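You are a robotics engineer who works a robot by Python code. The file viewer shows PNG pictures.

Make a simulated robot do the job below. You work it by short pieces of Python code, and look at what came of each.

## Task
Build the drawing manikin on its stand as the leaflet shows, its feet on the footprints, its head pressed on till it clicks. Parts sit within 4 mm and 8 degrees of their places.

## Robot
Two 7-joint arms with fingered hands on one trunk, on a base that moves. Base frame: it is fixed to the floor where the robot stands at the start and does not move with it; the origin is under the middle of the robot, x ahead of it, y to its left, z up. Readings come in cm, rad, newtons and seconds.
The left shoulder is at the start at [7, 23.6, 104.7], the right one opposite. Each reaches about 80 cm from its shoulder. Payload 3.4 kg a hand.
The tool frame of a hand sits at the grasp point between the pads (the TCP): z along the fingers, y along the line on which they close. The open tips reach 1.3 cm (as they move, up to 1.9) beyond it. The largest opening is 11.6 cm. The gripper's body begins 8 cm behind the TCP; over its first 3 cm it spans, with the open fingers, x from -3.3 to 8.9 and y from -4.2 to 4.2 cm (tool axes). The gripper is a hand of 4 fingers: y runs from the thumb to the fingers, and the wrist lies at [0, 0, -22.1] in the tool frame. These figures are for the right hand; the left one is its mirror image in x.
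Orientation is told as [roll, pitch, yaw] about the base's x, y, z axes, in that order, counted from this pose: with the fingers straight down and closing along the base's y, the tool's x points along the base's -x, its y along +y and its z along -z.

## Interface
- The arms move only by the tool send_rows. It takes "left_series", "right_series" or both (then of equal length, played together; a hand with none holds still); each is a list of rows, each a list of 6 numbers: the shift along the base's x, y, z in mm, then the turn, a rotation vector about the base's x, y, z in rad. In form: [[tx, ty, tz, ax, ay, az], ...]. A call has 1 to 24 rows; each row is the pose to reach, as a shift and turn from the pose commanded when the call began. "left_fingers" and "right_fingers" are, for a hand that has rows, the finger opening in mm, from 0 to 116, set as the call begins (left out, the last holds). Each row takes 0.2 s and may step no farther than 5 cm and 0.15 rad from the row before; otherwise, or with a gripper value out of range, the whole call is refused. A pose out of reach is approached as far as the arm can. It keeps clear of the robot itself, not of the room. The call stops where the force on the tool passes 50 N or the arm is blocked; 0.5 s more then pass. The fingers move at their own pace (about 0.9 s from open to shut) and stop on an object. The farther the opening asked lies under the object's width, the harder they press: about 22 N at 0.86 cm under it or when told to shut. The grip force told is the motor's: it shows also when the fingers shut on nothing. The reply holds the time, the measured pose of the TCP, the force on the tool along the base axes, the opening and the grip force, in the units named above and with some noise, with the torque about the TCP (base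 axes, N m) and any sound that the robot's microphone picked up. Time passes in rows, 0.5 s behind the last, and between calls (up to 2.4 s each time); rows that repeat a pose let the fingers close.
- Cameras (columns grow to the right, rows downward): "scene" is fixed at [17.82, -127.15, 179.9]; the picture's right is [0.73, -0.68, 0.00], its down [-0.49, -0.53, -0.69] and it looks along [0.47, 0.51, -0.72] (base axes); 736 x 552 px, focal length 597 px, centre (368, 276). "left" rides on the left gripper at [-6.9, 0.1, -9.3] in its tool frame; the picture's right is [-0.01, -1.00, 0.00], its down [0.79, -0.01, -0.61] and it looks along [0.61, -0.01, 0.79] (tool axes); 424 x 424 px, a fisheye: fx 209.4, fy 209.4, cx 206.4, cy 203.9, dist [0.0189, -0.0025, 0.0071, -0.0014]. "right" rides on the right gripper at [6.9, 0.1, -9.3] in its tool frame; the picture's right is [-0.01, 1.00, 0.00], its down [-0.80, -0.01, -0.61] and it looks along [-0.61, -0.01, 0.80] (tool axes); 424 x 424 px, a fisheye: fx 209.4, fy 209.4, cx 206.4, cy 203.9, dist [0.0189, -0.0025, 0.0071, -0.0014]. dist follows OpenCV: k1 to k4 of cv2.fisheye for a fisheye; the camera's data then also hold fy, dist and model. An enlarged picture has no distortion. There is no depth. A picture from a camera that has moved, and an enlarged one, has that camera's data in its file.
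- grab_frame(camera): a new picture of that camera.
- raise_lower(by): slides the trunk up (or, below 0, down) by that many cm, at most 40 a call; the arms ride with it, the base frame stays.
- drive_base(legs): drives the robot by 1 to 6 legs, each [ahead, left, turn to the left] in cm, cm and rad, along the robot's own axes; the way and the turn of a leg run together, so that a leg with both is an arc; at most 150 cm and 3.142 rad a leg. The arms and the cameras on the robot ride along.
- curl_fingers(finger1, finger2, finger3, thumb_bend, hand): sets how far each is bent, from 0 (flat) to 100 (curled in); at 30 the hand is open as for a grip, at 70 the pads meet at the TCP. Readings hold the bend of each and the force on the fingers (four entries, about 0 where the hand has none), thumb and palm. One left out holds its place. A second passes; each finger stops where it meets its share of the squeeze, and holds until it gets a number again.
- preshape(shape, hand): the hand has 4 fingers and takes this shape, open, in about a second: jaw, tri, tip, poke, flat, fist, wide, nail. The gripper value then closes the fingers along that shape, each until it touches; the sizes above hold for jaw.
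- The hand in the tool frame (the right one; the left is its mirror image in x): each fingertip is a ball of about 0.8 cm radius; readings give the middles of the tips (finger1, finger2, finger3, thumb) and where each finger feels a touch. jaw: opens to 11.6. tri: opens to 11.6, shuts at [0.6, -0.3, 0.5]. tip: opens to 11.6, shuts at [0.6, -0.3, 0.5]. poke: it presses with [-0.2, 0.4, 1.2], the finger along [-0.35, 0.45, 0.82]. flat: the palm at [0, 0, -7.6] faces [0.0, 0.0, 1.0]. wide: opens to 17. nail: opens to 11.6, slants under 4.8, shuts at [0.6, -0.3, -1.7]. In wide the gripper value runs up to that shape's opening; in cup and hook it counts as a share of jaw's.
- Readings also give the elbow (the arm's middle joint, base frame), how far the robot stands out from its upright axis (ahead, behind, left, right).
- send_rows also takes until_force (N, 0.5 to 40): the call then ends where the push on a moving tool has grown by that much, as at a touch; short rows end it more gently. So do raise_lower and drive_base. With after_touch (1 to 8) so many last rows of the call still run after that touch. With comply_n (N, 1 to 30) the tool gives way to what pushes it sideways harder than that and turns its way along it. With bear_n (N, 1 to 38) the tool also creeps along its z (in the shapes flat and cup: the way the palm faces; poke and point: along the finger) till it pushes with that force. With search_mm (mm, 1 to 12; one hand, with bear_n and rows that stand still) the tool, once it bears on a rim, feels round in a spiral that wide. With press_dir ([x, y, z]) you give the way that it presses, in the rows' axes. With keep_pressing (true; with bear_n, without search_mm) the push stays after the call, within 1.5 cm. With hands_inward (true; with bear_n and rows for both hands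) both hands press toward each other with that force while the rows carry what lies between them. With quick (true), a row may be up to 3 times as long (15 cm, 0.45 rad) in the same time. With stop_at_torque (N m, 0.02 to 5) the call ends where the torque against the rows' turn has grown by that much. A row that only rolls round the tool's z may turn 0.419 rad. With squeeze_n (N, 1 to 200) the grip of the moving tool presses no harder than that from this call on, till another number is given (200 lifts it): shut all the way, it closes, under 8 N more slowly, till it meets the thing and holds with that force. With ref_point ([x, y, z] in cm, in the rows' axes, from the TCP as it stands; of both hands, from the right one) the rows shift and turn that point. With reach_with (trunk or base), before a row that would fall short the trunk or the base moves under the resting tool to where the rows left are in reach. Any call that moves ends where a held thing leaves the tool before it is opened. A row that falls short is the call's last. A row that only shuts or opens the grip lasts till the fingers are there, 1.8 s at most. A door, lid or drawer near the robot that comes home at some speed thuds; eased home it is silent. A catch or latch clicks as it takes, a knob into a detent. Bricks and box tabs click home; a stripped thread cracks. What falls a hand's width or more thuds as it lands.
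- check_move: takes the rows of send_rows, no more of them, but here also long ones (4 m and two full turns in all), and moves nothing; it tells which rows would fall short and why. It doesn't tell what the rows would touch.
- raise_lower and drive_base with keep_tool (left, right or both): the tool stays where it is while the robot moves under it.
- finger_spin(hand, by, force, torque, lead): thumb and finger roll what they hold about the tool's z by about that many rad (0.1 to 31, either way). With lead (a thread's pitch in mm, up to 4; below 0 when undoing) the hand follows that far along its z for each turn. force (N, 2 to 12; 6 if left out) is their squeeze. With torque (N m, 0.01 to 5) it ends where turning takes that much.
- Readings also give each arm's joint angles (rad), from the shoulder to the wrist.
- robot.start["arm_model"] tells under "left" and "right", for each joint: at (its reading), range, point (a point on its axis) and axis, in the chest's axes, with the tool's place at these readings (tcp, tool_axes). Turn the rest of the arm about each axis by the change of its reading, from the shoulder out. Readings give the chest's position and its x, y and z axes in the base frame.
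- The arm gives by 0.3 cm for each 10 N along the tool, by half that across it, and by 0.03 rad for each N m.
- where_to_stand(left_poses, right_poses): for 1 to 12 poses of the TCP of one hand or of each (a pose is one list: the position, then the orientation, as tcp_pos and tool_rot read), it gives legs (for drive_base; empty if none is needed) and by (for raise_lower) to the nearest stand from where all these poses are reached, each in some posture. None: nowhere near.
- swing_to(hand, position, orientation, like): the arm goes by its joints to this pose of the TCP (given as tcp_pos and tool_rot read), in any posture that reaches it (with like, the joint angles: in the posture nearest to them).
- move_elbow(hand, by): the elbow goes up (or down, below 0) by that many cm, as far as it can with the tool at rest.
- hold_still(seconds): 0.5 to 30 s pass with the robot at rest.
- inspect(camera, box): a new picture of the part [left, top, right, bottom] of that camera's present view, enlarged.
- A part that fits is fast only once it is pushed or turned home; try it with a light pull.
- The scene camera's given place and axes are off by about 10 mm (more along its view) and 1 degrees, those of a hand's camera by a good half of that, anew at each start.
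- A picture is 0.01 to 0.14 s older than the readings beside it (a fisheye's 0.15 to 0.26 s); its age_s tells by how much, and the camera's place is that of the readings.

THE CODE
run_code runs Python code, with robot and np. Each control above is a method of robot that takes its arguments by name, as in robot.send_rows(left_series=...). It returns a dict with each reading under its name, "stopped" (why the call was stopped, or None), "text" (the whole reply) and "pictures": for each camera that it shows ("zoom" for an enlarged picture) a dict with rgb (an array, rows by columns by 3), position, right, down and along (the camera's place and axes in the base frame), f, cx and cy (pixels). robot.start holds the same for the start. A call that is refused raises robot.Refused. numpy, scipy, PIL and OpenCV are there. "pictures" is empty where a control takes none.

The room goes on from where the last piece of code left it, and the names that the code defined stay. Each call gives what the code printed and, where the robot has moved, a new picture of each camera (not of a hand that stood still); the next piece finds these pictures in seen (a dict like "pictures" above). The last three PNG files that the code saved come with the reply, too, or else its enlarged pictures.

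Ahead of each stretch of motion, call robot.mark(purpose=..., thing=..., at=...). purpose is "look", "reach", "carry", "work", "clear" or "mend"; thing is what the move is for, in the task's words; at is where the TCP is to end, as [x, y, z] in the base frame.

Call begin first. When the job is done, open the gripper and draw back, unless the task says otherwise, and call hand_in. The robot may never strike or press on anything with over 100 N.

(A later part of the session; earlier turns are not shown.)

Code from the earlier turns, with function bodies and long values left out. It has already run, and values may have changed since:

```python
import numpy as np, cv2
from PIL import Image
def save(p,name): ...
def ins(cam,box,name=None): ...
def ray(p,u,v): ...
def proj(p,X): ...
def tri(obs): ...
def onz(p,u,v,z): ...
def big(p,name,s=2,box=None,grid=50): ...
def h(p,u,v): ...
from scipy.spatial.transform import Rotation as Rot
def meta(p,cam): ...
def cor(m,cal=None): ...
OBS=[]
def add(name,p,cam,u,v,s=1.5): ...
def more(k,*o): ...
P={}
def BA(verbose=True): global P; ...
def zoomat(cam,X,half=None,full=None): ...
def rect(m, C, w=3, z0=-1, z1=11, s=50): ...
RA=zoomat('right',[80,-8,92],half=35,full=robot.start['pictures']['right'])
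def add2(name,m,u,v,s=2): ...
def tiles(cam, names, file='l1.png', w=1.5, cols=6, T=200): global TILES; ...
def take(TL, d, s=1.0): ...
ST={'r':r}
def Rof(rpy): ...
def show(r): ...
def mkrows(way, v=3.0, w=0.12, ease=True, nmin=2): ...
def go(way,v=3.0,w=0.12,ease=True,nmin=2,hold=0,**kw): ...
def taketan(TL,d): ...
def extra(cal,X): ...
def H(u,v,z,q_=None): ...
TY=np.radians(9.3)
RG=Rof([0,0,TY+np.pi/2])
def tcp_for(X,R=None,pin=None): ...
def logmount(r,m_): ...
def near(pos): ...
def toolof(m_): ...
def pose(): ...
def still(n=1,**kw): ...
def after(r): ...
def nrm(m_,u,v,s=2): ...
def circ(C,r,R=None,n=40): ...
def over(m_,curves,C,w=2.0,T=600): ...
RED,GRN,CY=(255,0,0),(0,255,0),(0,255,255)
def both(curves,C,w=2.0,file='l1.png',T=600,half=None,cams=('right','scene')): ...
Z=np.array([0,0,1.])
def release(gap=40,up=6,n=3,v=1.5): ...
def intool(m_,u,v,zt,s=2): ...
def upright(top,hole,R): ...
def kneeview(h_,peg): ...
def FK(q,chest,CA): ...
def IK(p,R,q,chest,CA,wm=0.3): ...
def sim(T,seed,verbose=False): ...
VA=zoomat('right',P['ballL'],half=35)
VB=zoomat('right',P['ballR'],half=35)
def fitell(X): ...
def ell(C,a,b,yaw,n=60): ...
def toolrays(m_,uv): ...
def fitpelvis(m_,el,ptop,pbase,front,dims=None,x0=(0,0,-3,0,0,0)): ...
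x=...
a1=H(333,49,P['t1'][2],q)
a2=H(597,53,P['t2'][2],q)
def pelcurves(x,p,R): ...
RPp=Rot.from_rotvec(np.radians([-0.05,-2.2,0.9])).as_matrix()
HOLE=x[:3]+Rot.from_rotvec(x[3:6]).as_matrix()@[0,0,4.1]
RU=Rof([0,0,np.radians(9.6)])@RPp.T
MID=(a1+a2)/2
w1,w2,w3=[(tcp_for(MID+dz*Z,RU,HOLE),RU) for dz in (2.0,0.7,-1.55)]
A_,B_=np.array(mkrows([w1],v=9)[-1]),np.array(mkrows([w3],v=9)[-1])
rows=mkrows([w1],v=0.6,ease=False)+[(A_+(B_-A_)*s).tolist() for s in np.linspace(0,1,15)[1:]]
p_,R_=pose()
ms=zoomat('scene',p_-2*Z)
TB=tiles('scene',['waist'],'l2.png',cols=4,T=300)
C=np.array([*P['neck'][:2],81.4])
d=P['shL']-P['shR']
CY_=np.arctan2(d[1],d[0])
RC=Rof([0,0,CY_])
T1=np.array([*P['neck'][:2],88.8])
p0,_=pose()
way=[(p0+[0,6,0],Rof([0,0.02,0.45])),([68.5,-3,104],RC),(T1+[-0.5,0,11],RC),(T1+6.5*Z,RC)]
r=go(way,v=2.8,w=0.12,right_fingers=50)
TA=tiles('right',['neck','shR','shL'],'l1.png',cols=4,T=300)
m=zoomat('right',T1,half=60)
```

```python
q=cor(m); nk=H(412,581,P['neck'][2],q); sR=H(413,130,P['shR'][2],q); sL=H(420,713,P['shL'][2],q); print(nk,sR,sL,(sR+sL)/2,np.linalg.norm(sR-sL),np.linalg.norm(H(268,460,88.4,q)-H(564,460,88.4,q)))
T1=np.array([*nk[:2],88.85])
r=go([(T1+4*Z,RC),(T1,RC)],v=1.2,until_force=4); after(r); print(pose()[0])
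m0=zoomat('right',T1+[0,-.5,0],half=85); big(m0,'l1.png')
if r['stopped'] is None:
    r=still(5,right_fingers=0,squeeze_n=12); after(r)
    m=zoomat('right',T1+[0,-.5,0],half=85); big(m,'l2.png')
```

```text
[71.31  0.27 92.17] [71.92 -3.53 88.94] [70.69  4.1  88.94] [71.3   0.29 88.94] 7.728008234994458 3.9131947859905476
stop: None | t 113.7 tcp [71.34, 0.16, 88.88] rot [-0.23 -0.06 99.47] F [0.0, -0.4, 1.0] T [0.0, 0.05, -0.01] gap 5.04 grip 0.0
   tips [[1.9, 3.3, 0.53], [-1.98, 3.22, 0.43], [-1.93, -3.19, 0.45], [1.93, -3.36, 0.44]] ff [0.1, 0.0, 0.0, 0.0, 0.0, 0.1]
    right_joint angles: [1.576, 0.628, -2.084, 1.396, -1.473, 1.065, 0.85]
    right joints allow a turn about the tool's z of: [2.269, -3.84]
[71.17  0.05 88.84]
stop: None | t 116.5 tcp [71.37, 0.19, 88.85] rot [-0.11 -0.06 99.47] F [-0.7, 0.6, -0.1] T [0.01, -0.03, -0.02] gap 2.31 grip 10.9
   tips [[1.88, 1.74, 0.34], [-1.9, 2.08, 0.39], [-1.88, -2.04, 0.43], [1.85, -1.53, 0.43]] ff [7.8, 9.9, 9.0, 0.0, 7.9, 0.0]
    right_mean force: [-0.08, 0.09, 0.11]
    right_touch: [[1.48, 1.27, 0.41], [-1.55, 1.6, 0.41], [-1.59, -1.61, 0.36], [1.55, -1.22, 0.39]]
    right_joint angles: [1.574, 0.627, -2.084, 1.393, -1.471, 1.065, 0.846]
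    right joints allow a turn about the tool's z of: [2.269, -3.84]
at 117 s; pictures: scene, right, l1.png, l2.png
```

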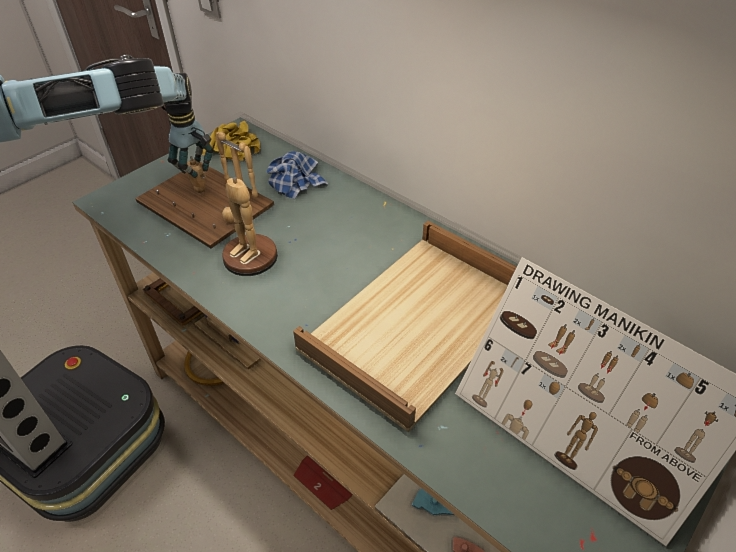

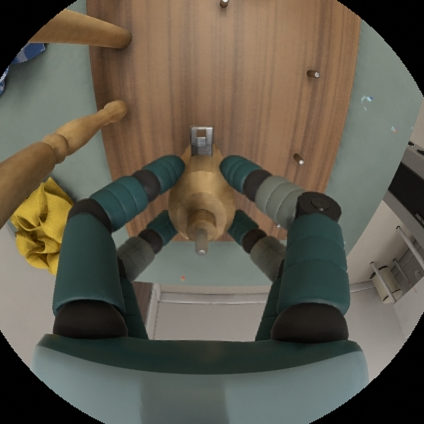

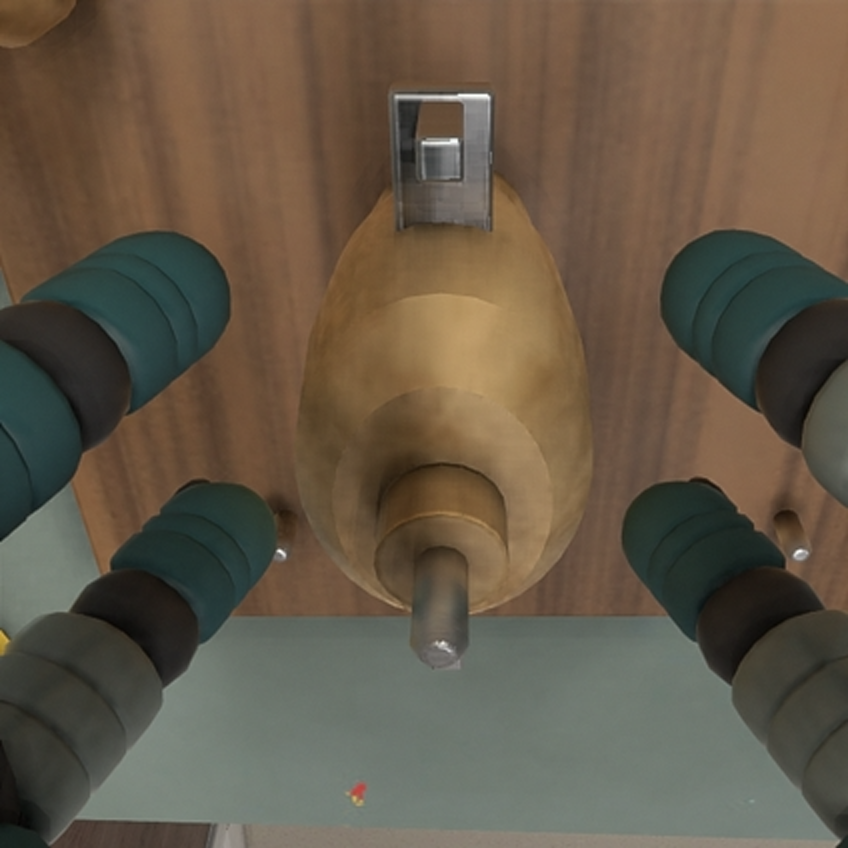

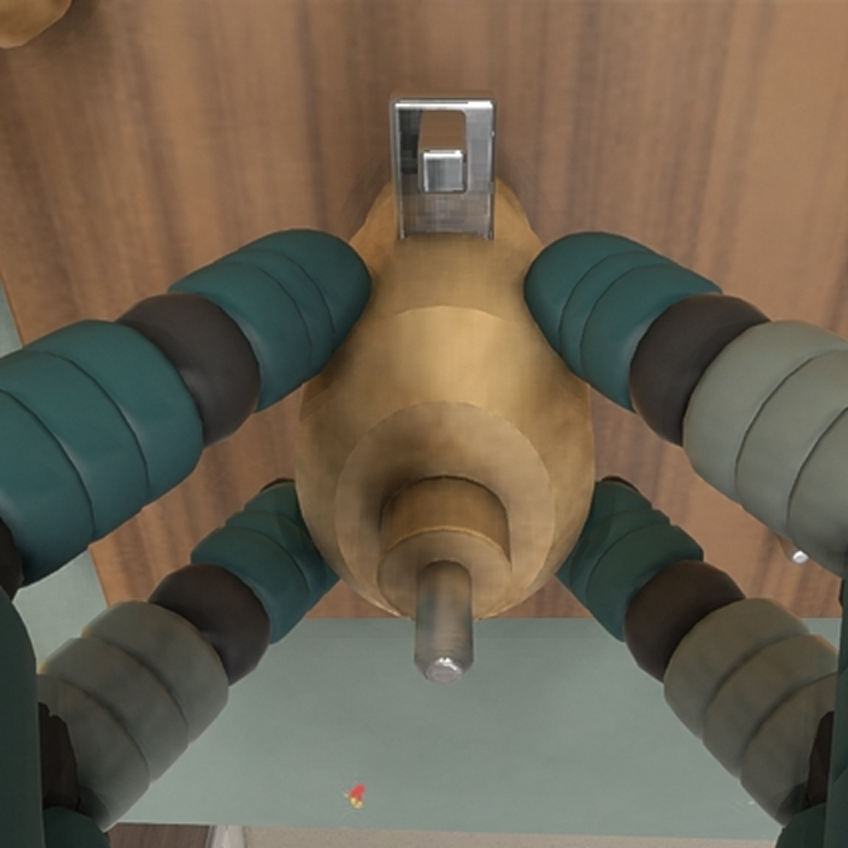

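```python
mref=m; p0,R0_=pose()
robot.mark(purpose='carry',thing='chest',at=[66.9,-29.4,109.6])
r=go([(p0+[0,0,3.5],R0_)],v=0.7,until_force=6); after(r)
p_,R_=pose()
m=zoomat('right',p_+R_@np.array([0.5,0,0]),half=85); big(m,'l1.png')
ms=zoomat('scene',p_-3*Z); big(ms,'l2.png',box=(200,100,540,450),s=3)
```

```text
stop: None | t 118.6 tcp [71.47, 0.19, 92.42] rot [-0.23 -0.11 99.24] F [0.6, 0.0, -0.6] T [0.01, -0.01, 0.0] gap 2.26 grip 11.6
   tips [[1.88, 1.74, 0.34], [-1.9, 2.08, 0.39], [-1.88, -2.04, 0.43], [1.85, -1.53, 0.43]] ff [9.6, 11.2, 10.2, 0.0, 9.5, 0.0]
    right_touch: [[1.46, 1.33, 0.42], [-1.56, 1.61, 0.48], [-1.57, -1.6, 0.41], [1.58, -1.26, 0.39]]
    right_joint angles: [1.644, 0.661, -2.061, 1.452, -1.456, 1.133, 0.857]
    right joints allow a turn about the tool's z of: [2.269, -3.84]
at 119 s; pictures: scene, right, l1.png, l2.png
```

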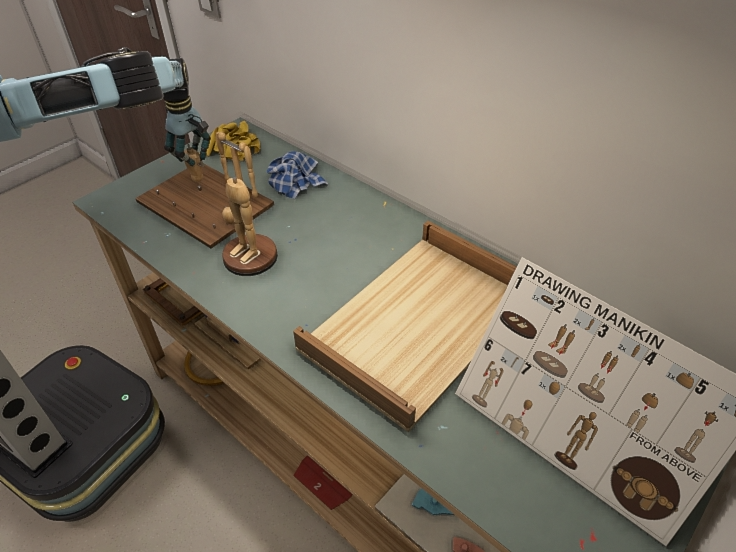

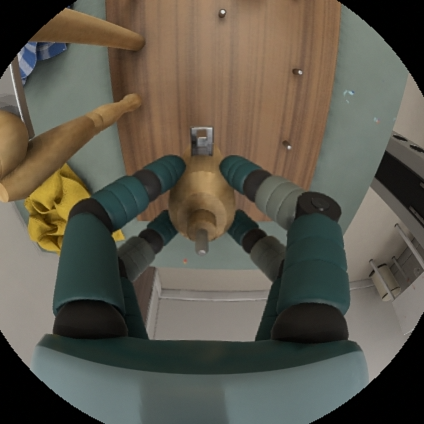

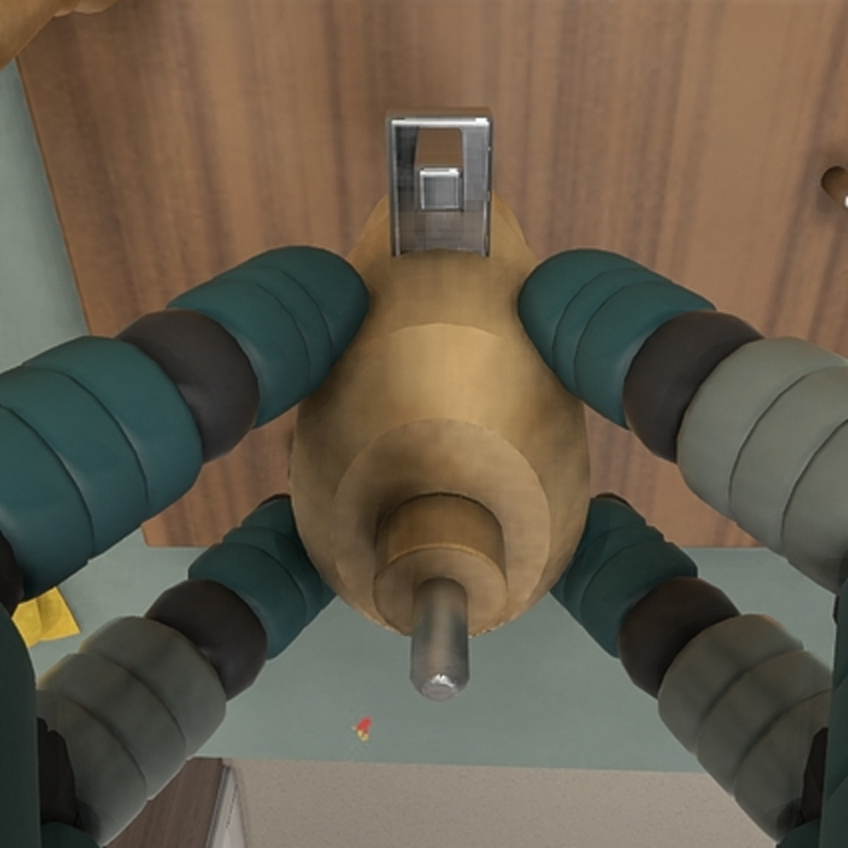

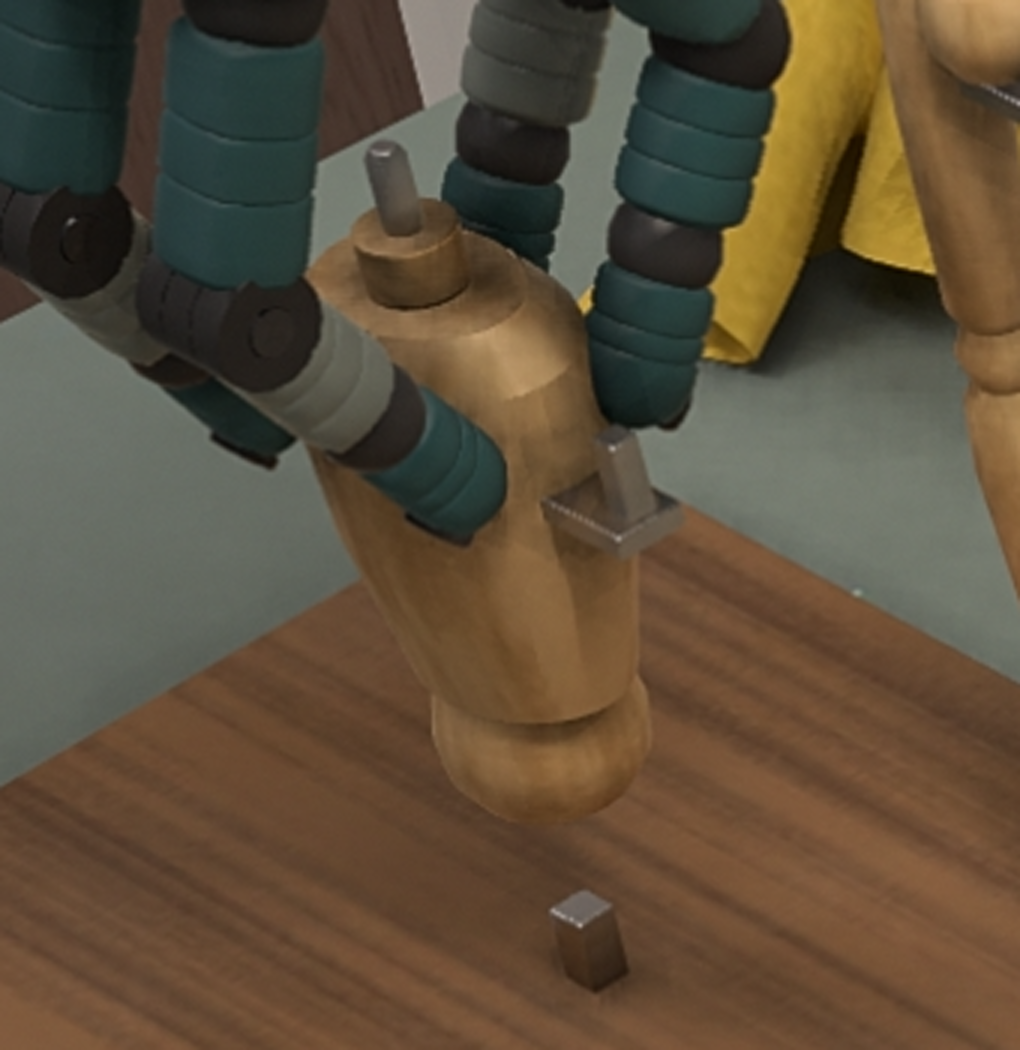

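```python
pz=toolof(m0)[0][2]; zn=pz-P['neck'][2]; zs=pz-P['shR'][2]; zb=pz-81.42
for mm,a_,b_ in ((m0,(440,652),(439,160)),(mref,(443,668),(442,171)),(m,(439,685),(439,189))):
    print(intool(mm,*a_,zn),intool(mm,*b_,zs), toolof(mm)[0], intool(mm,*({id(m0):(494,175),id(mref):(496,178),id(m):(492,193)}[id(mm)]),zb-1.2))
n0=intool(m0,440,652,zn); R_0=toolof(m0)[1]
HOLE=n0+R_0.T@np.array([0,0,81.42-P['neck'][2]]); top=intool(m,439,685,zn); print(HOLE,top)
sh=intool(m,439,189,zs); ax=top+(HOLE-top)*(zs-zn)/(zb-zn); print('yaw in tool',np.degrees(np.arctan2(*(sh-ax)[[1,0]])))
C=p_+R_@HOLE
Image.fromarray(over(ms,[(circ(C+1.0*Z,1.47),RED),(circ(C,1.0),CY),(circ(p_+R_@top,.17,n=16),RED),(circ([*P['neck'][:2],82.7],.33),GRN)],C+3*Z,w=6.5,T=900)).save('l1.png')
```

```text
[-0.04  0.09 -3.33] [ 3.77  0.08 -0.1 ] [71.18  0.05 88.84] [1.31 0.88 6.22]
[-0.29  0.12 -3.33] [ 3.66  0.11 -0.1 ] [71.22  0.08 88.8 ] [1.26 0.91 6.22]
[-0.3   0.13 -3.33] [ 3.65  0.13 -0.1 ] [71.4   0.22 92.38] [1.29 0.94 6.22]
[-0.01  0.11  7.42] [-0.3   0.13 -3.33]
yaw in tool 0.12458505539074204
at 119 s; pictures: l1.png
```

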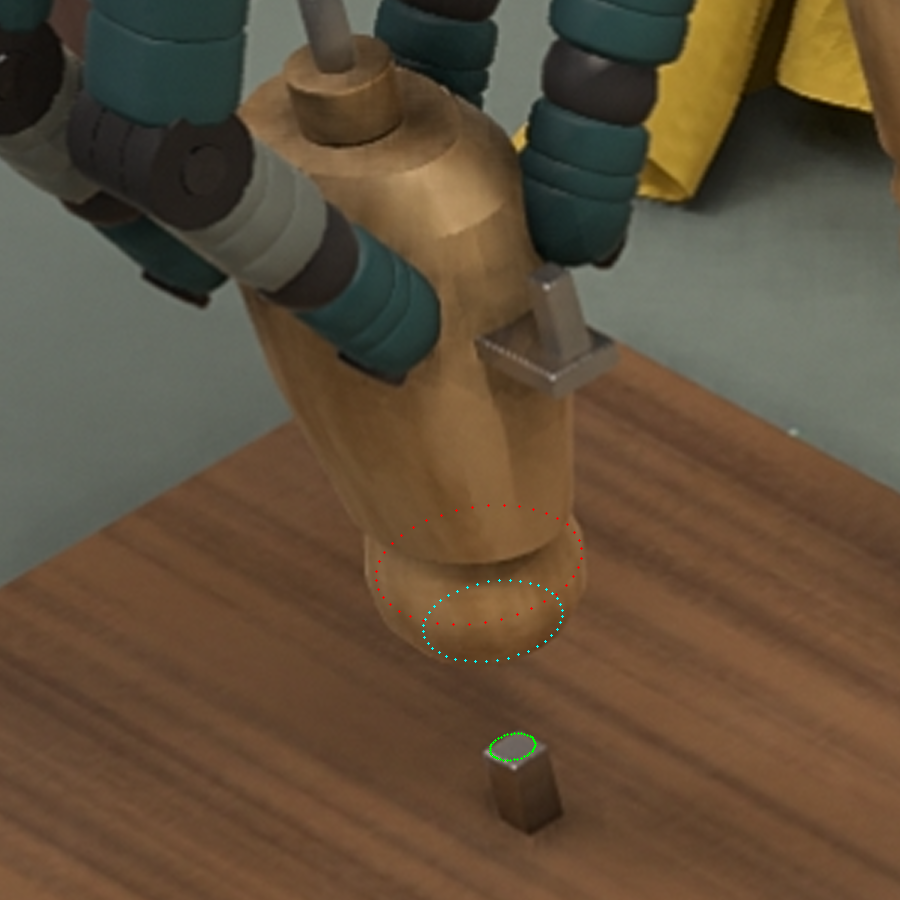

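```python
HOLE=np.array([-0.03,0.14,7.42])
RU=upright(top,HOLE,Rof([0,0,np.radians(99.6)]))
WZ=103.45
W=np.array([*P['waist'][:2],WZ])
T2=tcp_for(W+[-0.47,2.8,2.6],RU,HOLE); p0,R0_=pose()
way=[(p0+[-0.6,0.2,7],R0_),([68,-3,108],RU),([66.3,-14,113.5],RU),(T2+[0,3,0.4],RU),(T2,RU)]
print(robot.check_move(right_series=mkrows(way))['text'])
r=go(way,v=2.7); after(r)
p_,R_=pose(); h_=p_+R_@HOLE; print(p_,T2,'hole',h_)
m=zoomat('right',p_+R_@np.array([0.9,0,0]),half=85); big(m,'l1.png')
def sqr(C,s,yaw,n=8):
    t=np.linspace(-1,1,n); X=np.concatenate([np.c_[t,t*0+1],np.c_[t,t*0-1],np.c_[t*0+1,t],np.c_[t*0-1,t]])*s
    return np.array(C)+np.c_[X,0*X[:,0]]@Rot.from_euler('z',yaw).as_matrix().T
both([(circ(h_+1.0*Z,1.55),RED),(circ(h_,1.0),CY),(sqr(W,.33,TY),GRN),(ell(W-1.25*Z,1.39,2.15,TY),GRN)],W+1*Z,w=4,file='l2.png')
```

```text
lean deg [ 1.42  0.18 -0.  ]
every row is in reach
right fingertips at the last pose, as now bent (base frame): [[65.2, -29.0, 113.0], [64.2, -25.3, 113.1], [68.3, -24.6, 113.1], [68.5, -28.4, 113.0]]
stop: None | t 122.9 tcp [66.59, -26.76, 113.42] rot [ 0.17 -1.49 99.35] F [-0.3, -0.9, -0.3] T [0.01, -0.02, -0.01] gap 2.29 grip 12.0
   tips [[1.88, 1.55, 0.37], [-1.9, 2.08, 0.39], [-1.88, -2.04, 0.43], [1.85, -1.53, 0.43]] ff [9.7, 12.2, 11.3, 0.0, 11.0, 0.0]
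    right_touch: [[1.5, 1.18, 0.41], [-1.64, 1.55, 0.45], [-1.54, -1.62, 0.39], [1.56, -1.2, 0.33]]
    right_joint angles: [2.15, 1.503, -1.908, 1.728, -1.471, 1.794, 0.339]
    right joints allow a turn about the tool's z of: [2.618, -3.316]
[ 66.56 -26.83 113.48] [ 66.65 -26.77 113.47] hole [ 66.38 -26.65 106.06]
at 123 s; pictures: scene, right, l1.png, l2.png
```

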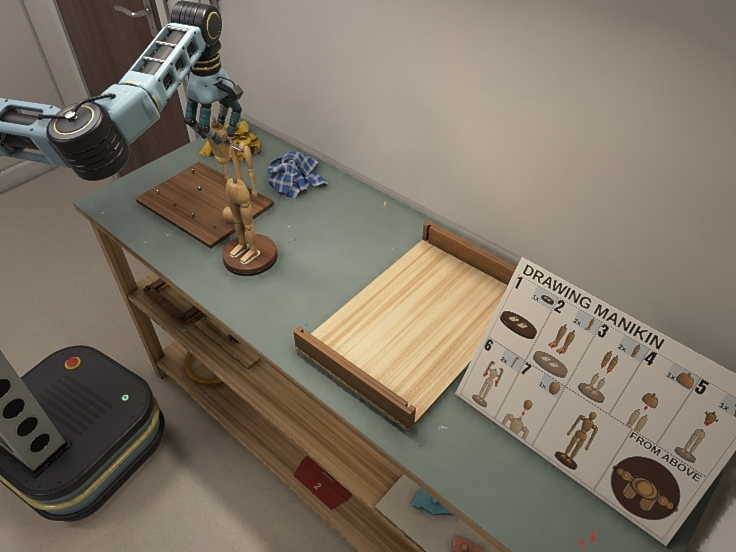

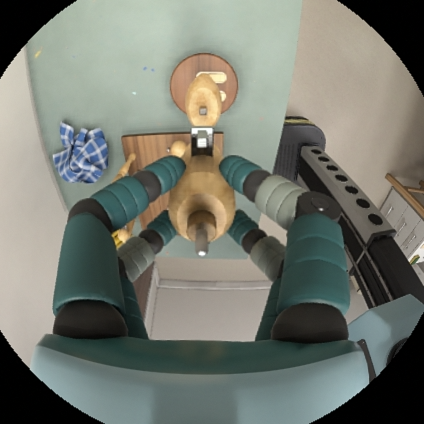

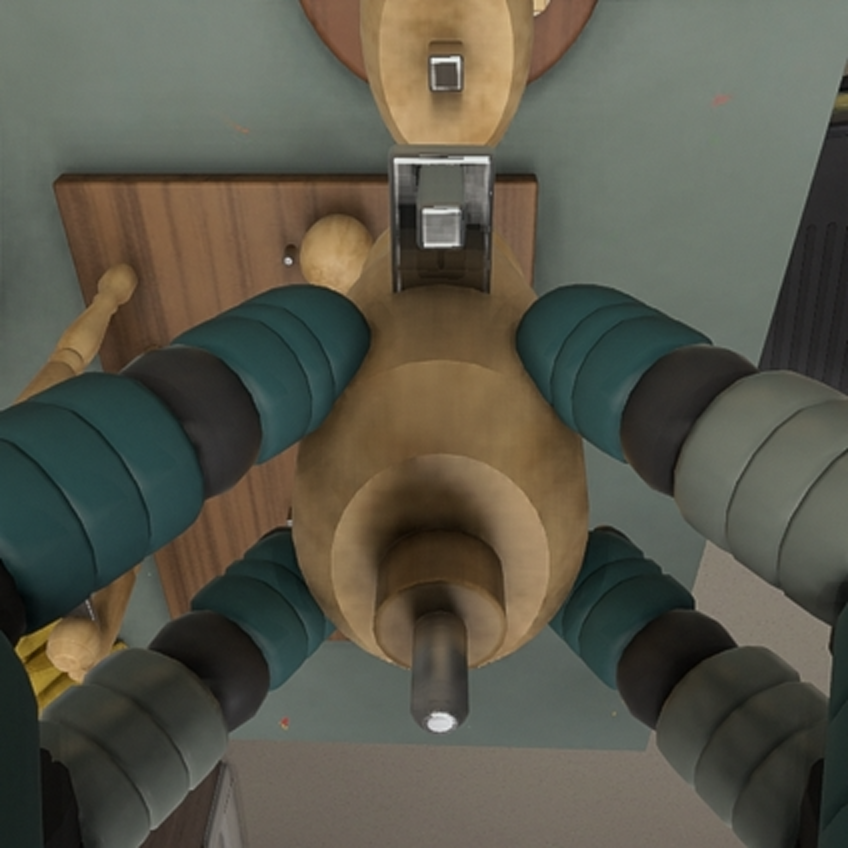

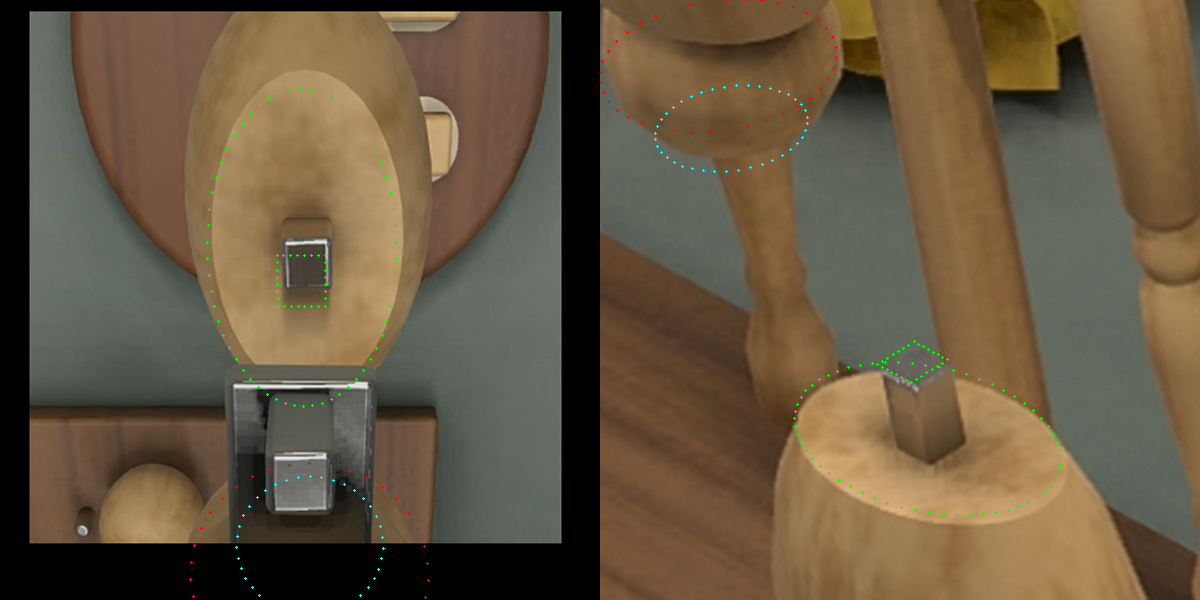

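```python
print(intool(m,439,721,zn),intool(m,441,227,zs),intool(m,492,226,zb-1.2))
peg=H(446,73,WZ,cor(m)); print(peg,W)
def insert(peg,RU,HOLE,h1=1.3,h2=-1.5,n=13,f=3,v=0.7):
    w1,w3=[(tcp_for(peg+dz*Z,RU,HOLE),RU) for dz in (h1,h2)]
    A_,B_=np.array(mkrows([w1],v=9)[-1]),np.array(mkrows([w3],v=9)[-1])
    rows=mkrows([w1],v=v,ease=False)+[(A_+(B_-A_)*s).tolist() for s in np.linspace(0,1,n)[1:]]
    r=robot.send_rows(right_series=rows,until_force=f); ST['r']=r; show(r); after(r)
    p_,R_=pose(); print(p_,'bottom',p_+R_@HOLE); return r
r=insert(peg,RU,HOLE,h1=1.5,h2=-1.45,n=15)
p_,R_=pose()
m=zoomat('right',p_+R_@np.array([0.9,0,0]),half=85); big(m,'l1.png')
ms=zoomat('scene',p_-5*Z); big(ms,'l3.png',box=(200,100,540,450),s=3)
```

```text
[-0.38  0.13 -3.33] [ 3.62  0.15 -0.1 ] [1.34 0.94 6.22]
[ 66.89 -29.62 103.45] [ 66.95 -29.38 103.45]
stop: None | t 127.4 tcp [67.08, -29.83, 109.46] rot [ 0.17 -1.6  99.87] F [0.3, 0.0, -0.5] T [0.02, -0.01, -0.01] gap 2.29 grip 11.8
   tips [[1.88, 1.55, 0.37], [-1.91, 1.92, 0.38], [-1.88, -2.04, 0.43], [1.85, -1.53, 0.43]] ff [10.2, 13.4, 13.1, 0.0, 11.2, 0.0]
    right_touch: [[1.55, 1.17, 0.41], [-1.58, 1.61, 0.46], [-1.53, -1.62, 0.39], [1.46, -1.18, 0.45]]
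    right_joint angles: [2.068, 1.552, -1.93, 1.682, -1.52, 1.702, 0.23]
    right joints allow a turn about the tool's z of: [2.618, -3.142]
[ 67.09 -29.7  109.32] bottom [ 66.9  -29.51 101.91]
at 127 s; pictures: scene, right, l1.png, l3.png
```

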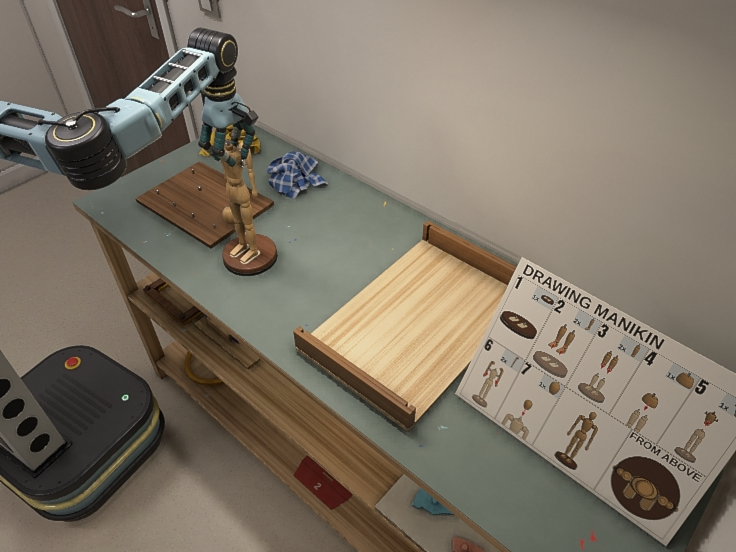

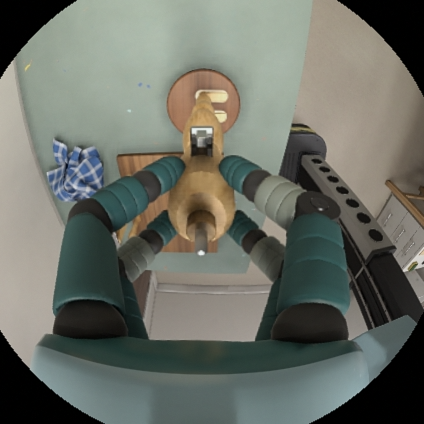

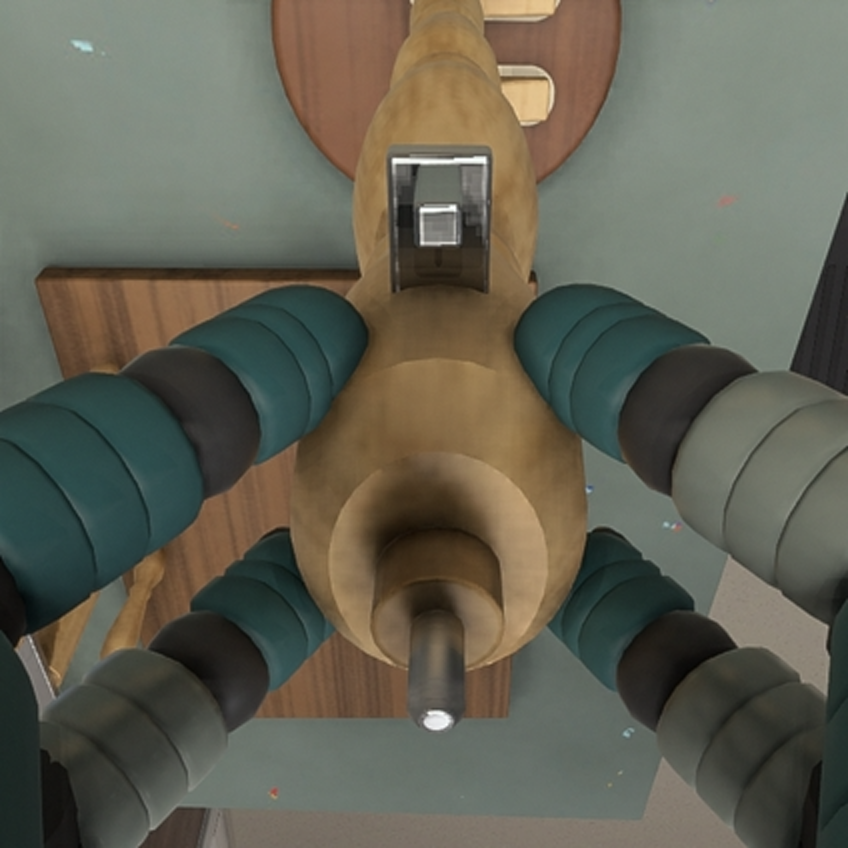

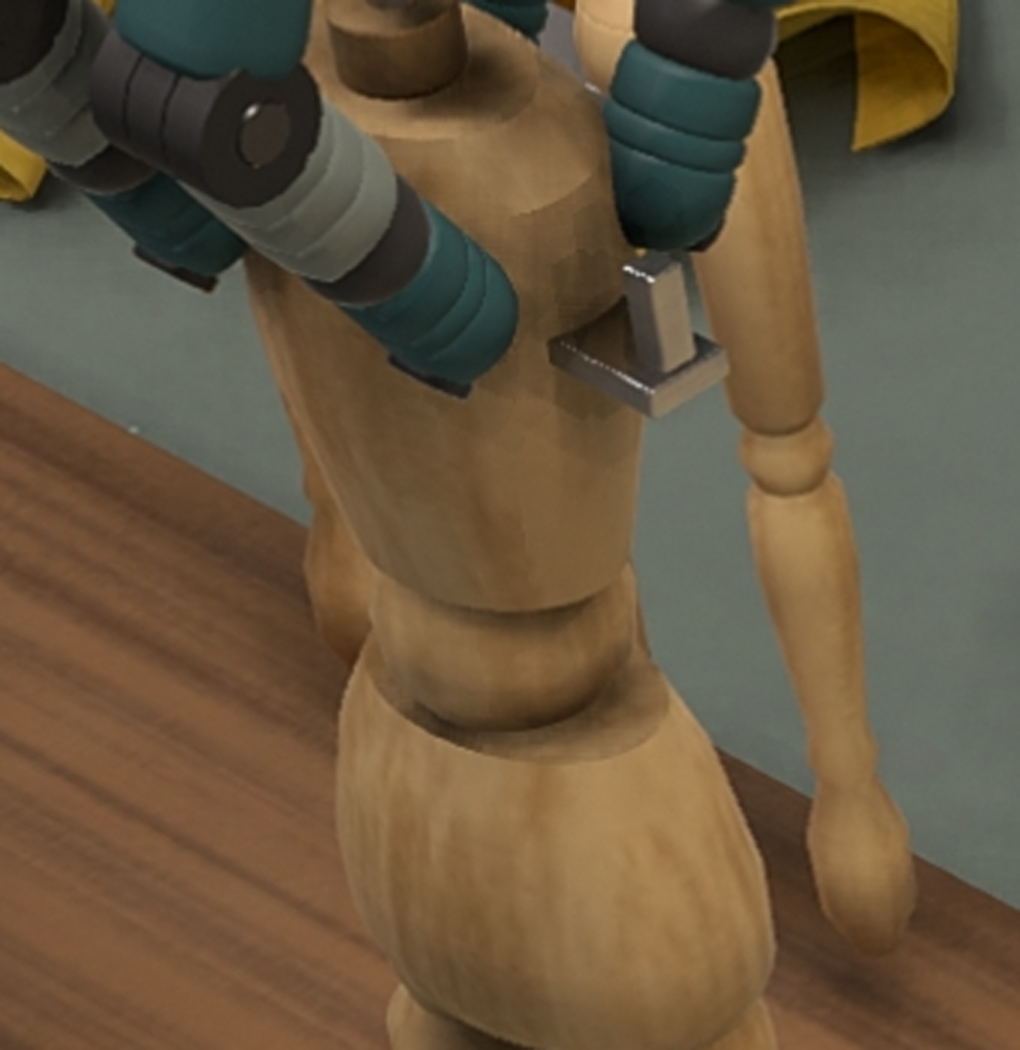

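```python
r=go([(p_-0.3*Z,R_)],v=0.1,ease=False,until_force=2); after(r); p_,R_=pose(); print(p_)
robot.mark(purpose='clear',thing='chest',at=(p_+7*Z).tolist())
r=release(52,7)
D=np.array([66.9,-29.5,102.05])-np.array([*P['neck'][:2],81.42])
for a_,b_ in (('neck2','neck'),('sR','shR'),('sL','shL')): P[a_]=P[b_]+D
TA=tiles('right',['neck2','sR','sL'],'l1.png',cols=3,T=300); TB=tiles('scene',['neck2','sR','sL'],'l2.png',cols=3,T=300)
ms=zoomat('scene',[67,-29.5,97],half=100); save(ms,'l3.png')
```

```text
stop: stopped in row 3 (right hand): the force on the tool changed by as much as was asked; the commanded pose now lies on the row's line, as far along as the tool got | t 128.5 tcp [67.08, -29.85, 109.45] rot [ 0.23 -1.49 99.98] F [-0.5, -0.4, 1.1] T [0.02, 0.0, -0.01] gap 2.29 grip 12.1
   tips [[1.88, 1.55, 0.37], [-1.91, 1.92, 0.38], [-1.88, -2.04, 0.43], [1.85, -1.53, 0.43]] ff [10.2, 13.5, 13.1, 0.0, 11.3, 0.0]
    right_touch: [[1.52, 1.17, 0.45], [-1.63, 1.6, 0.41], [-1.63, -1.65, 0.38], [1.45, -1.21, 0.43]]
    right_joint angles: [2.065, 1.552, -1.929, 1.681, -1.522, 1.702, 0.229]
    right joints allow a turn about the tool's z of: [2.793, -3.142]
    stopped in row 3 (right hand): the force on the tool changed by as much as was asked; the commanded pose now lies on the row's line, as far along as the tool got
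[ 67.1  -29.73 109.32]
stop: None | t 131.8 tcp [67.15, -29.81, 116.45] rot [ 0.11 -1.6  99.92] F [0.0, 0.3, 0.6] T [0.02, -0.05, -0.03] gap 5.23 grip 0.0
   tips [[1.92, 3.35, 0.41], [-1.83, 3.49, 0.43], [-1.87, -3.46, 0.38], [1.83, -3.43, 0.25]] ff [0.0, 0.0, 0.0, 0.1, 0.1, 0.0]
    right_joint angles: [2.131, 1.491, -1.805, 1.613, -1.485, 1.888, 0.23]
    right joints allow a turn about the tool's z of: [2.618, -3.142]
at 132 s; pictures: scene, right, l1.png, l2.png, l3.png
```

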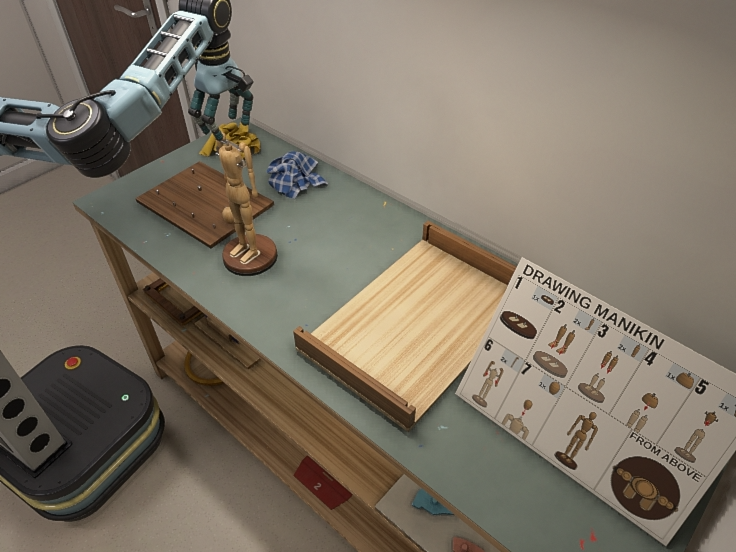

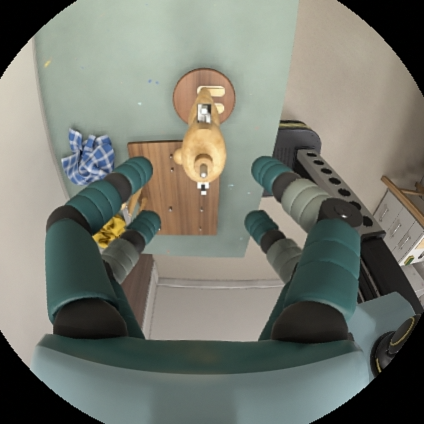

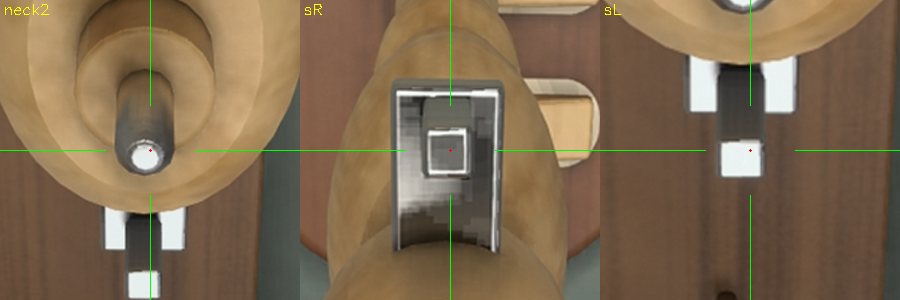

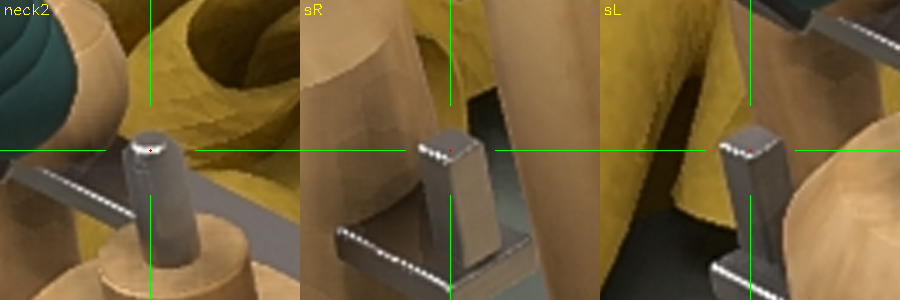

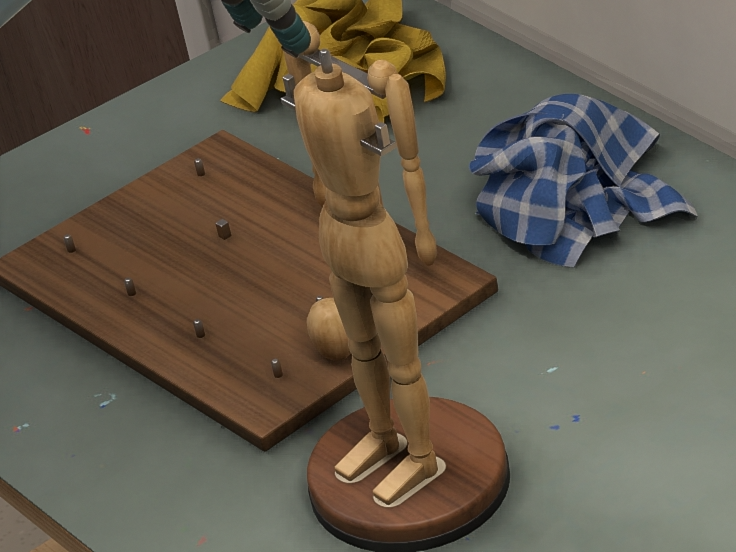

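```python
take(TA,dict(neck2=(145,158),sR=(448,152),sL=(741,159))); take(TB,dict(neck2=(149,142),sR=(447,145),sL=(751,142)),0.8)
for n in ('neck2','sR','sL'):
    X,e=tri([(cor(a[1]),a[2],a[3]) for a in OBS if a[0]==n]); print(n,X,e,P[n]); P[n]=X
d=P['sL']-P['sR']; print(np.degrees(np.arctan2(d[1],d[0])),np.linalg.norm(d))
d=P['ballL']-P['ballR']; print('rack',np.degrees(np.arctan2(d[1],d[0])),np.linalg.norm(d),P['ballL'],P['upL'],P['ballR'],P['upR'])
EX=np.array([np.cos(TY),np.sin(TY),0]); EY=np.array([-np.sin(TY),np.cos(TY),0])
def plane(m_,C,w,z0,z1,s):
    xs=np.arange(-w*s,w*s+1)/s; zz=np.arange(z1*s,z0*s-1,-1)/s
    G_=np.array(C)[None,None]-xs[None,:,None]*EY+zz[:,None,None]*Z
    uv=proj(cor(m_),G_.reshape(-1,3)).reshape(len(zz),len(xs),2).astype(np.float32)
    im=cv2.remap(m_['rgb'],uv[...,0],uv[...,1],cv2.INTER_CUBIC)
    for k in range(int(z0),int(z1)+1):
        y=int((z1-k)*s); cv2.putText(im,str(k),(4,y+4),0,.4,(255,255,255),1)
        for j in range(-int(w),int(w)+1): cv2.circle(im,(int((w+j)*s),y),1,(0,255,255) if j else (255,0,0),-1)
    return im
Image.fromarray(plane(RA,(P['ballL']+P['ballR'])/2,9,-17,2,45)).save('l1.png')
Image.fromarray(np.hstack([over(VA,[],P['ballL']-Z,3.5),over(VB,[],P['ballR']-Z,3.5)])).save('l2.png')
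```

```text
neck2 [ 66.94 -29.43 112.84] [0.0, 0.0] [ 66.9 -29.5 112.8]
sR [ 67.53 -33.3  109.61] [0.02, 0.02] [ 67.53 -33.32 109.57]
sL [ 66.34 -25.6  109.58] [0.01, 0.01] [ 66.27 -25.71 109.57]
98.78236496437323 7.78876192940002
rack 99.06445242181296 7.792204562412379 [78.27 -4.7  98.51] [77.88 -3.5  98.13] [ 79.5  -12.39  98.52] [ 79.65 -13.69  98.09]
at 132 s; pictures: l1.png, l2.png
```

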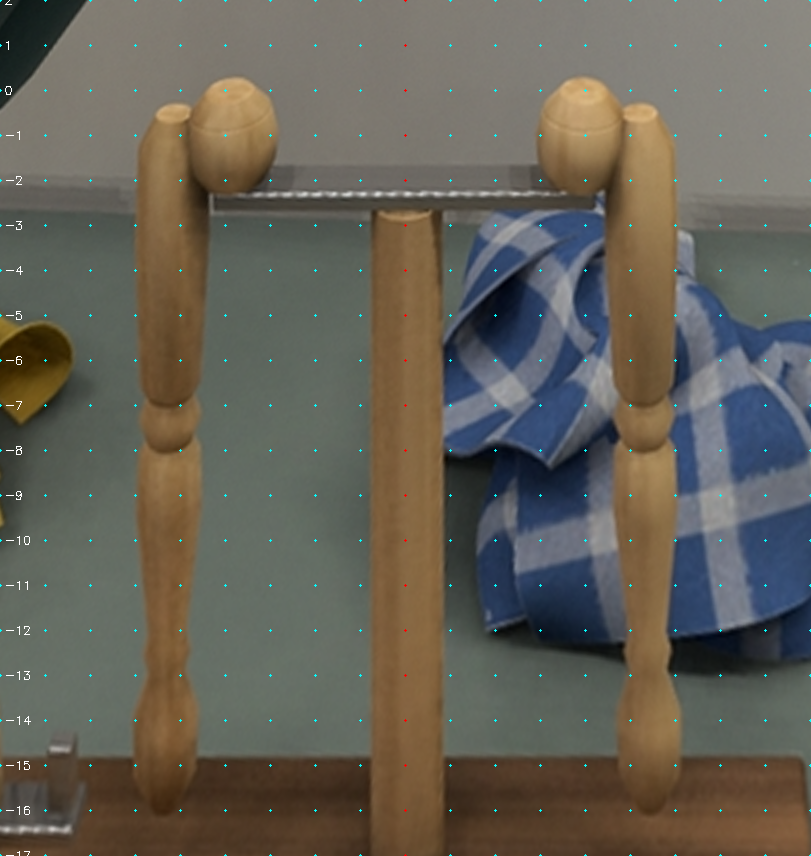

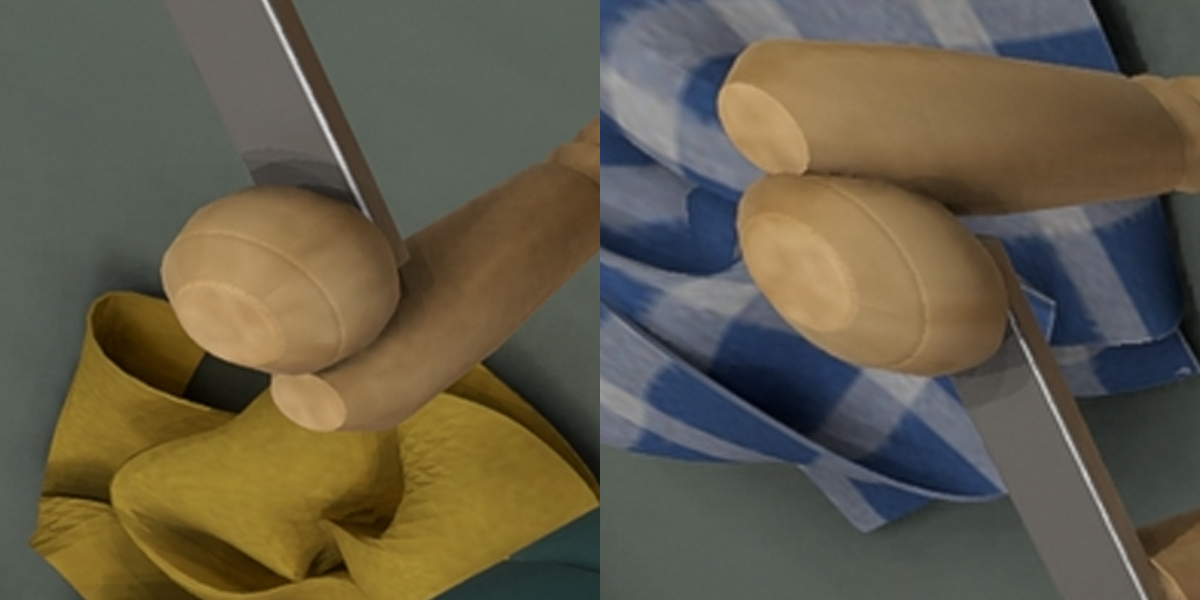

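```python
G=P['ballL']+0.85*EY-1.25*Z; T1=tcp_for(G); p0,_=pose()
robot.mark(purpose='reach',thing='first arm',at=T1.tolist())
way=[(p0+[0.5,9,-0.3],RG),(T1+[-1,-2,8],RG),(T1+4.5*Z,RG)]
print(robot.check_move(right_series=mkrows(way+[(T1,RG)]))['text'])
r=go(way,v=2.8,right_fingers=38); after(r); print(pose()[0])
m=zoomat('right',P['ballL'],half=40); big(m,'l1.png')
mB=zoomat('right',P['ballR'],half=40); big(mB,'l2.png')
```

```text
every row is in reach
right fingertips at the last pose, as now bent (base frame): [[74.7, -4.4, 97.2], [74.1, -0.7, 97.2], [80.9, 0.4, 97.2], [81.4, -3.4, 97.2]]
stop: None | t 135.4 tcp [77.73, -1.89, 102.09] rot [ 0.    0.23 99.18] F [0.2, -0.2, -0.4] T [-0.04, 0.01, 0.02] gap 3.76 grip 0.0
   tips [[1.91, 2.66, 0.51], [-1.86, 2.74, 0.45], [-1.88, -2.67, 0.39], [1.91, -2.77, 0.5]] ff [0.0, 0.0, 0.0, 0.0, 0.0, 0.0]
    right_joint angles: [1.705, 0.632, -1.895, 1.183, -1.381, 1.388, 0.623]
    right joints allow a turn about the tool's z of: [2.443, -3.491]
[ 77.75  -1.9  102.  ]
at 135 s; pictures: scene, right, l1.png, l2.png
```

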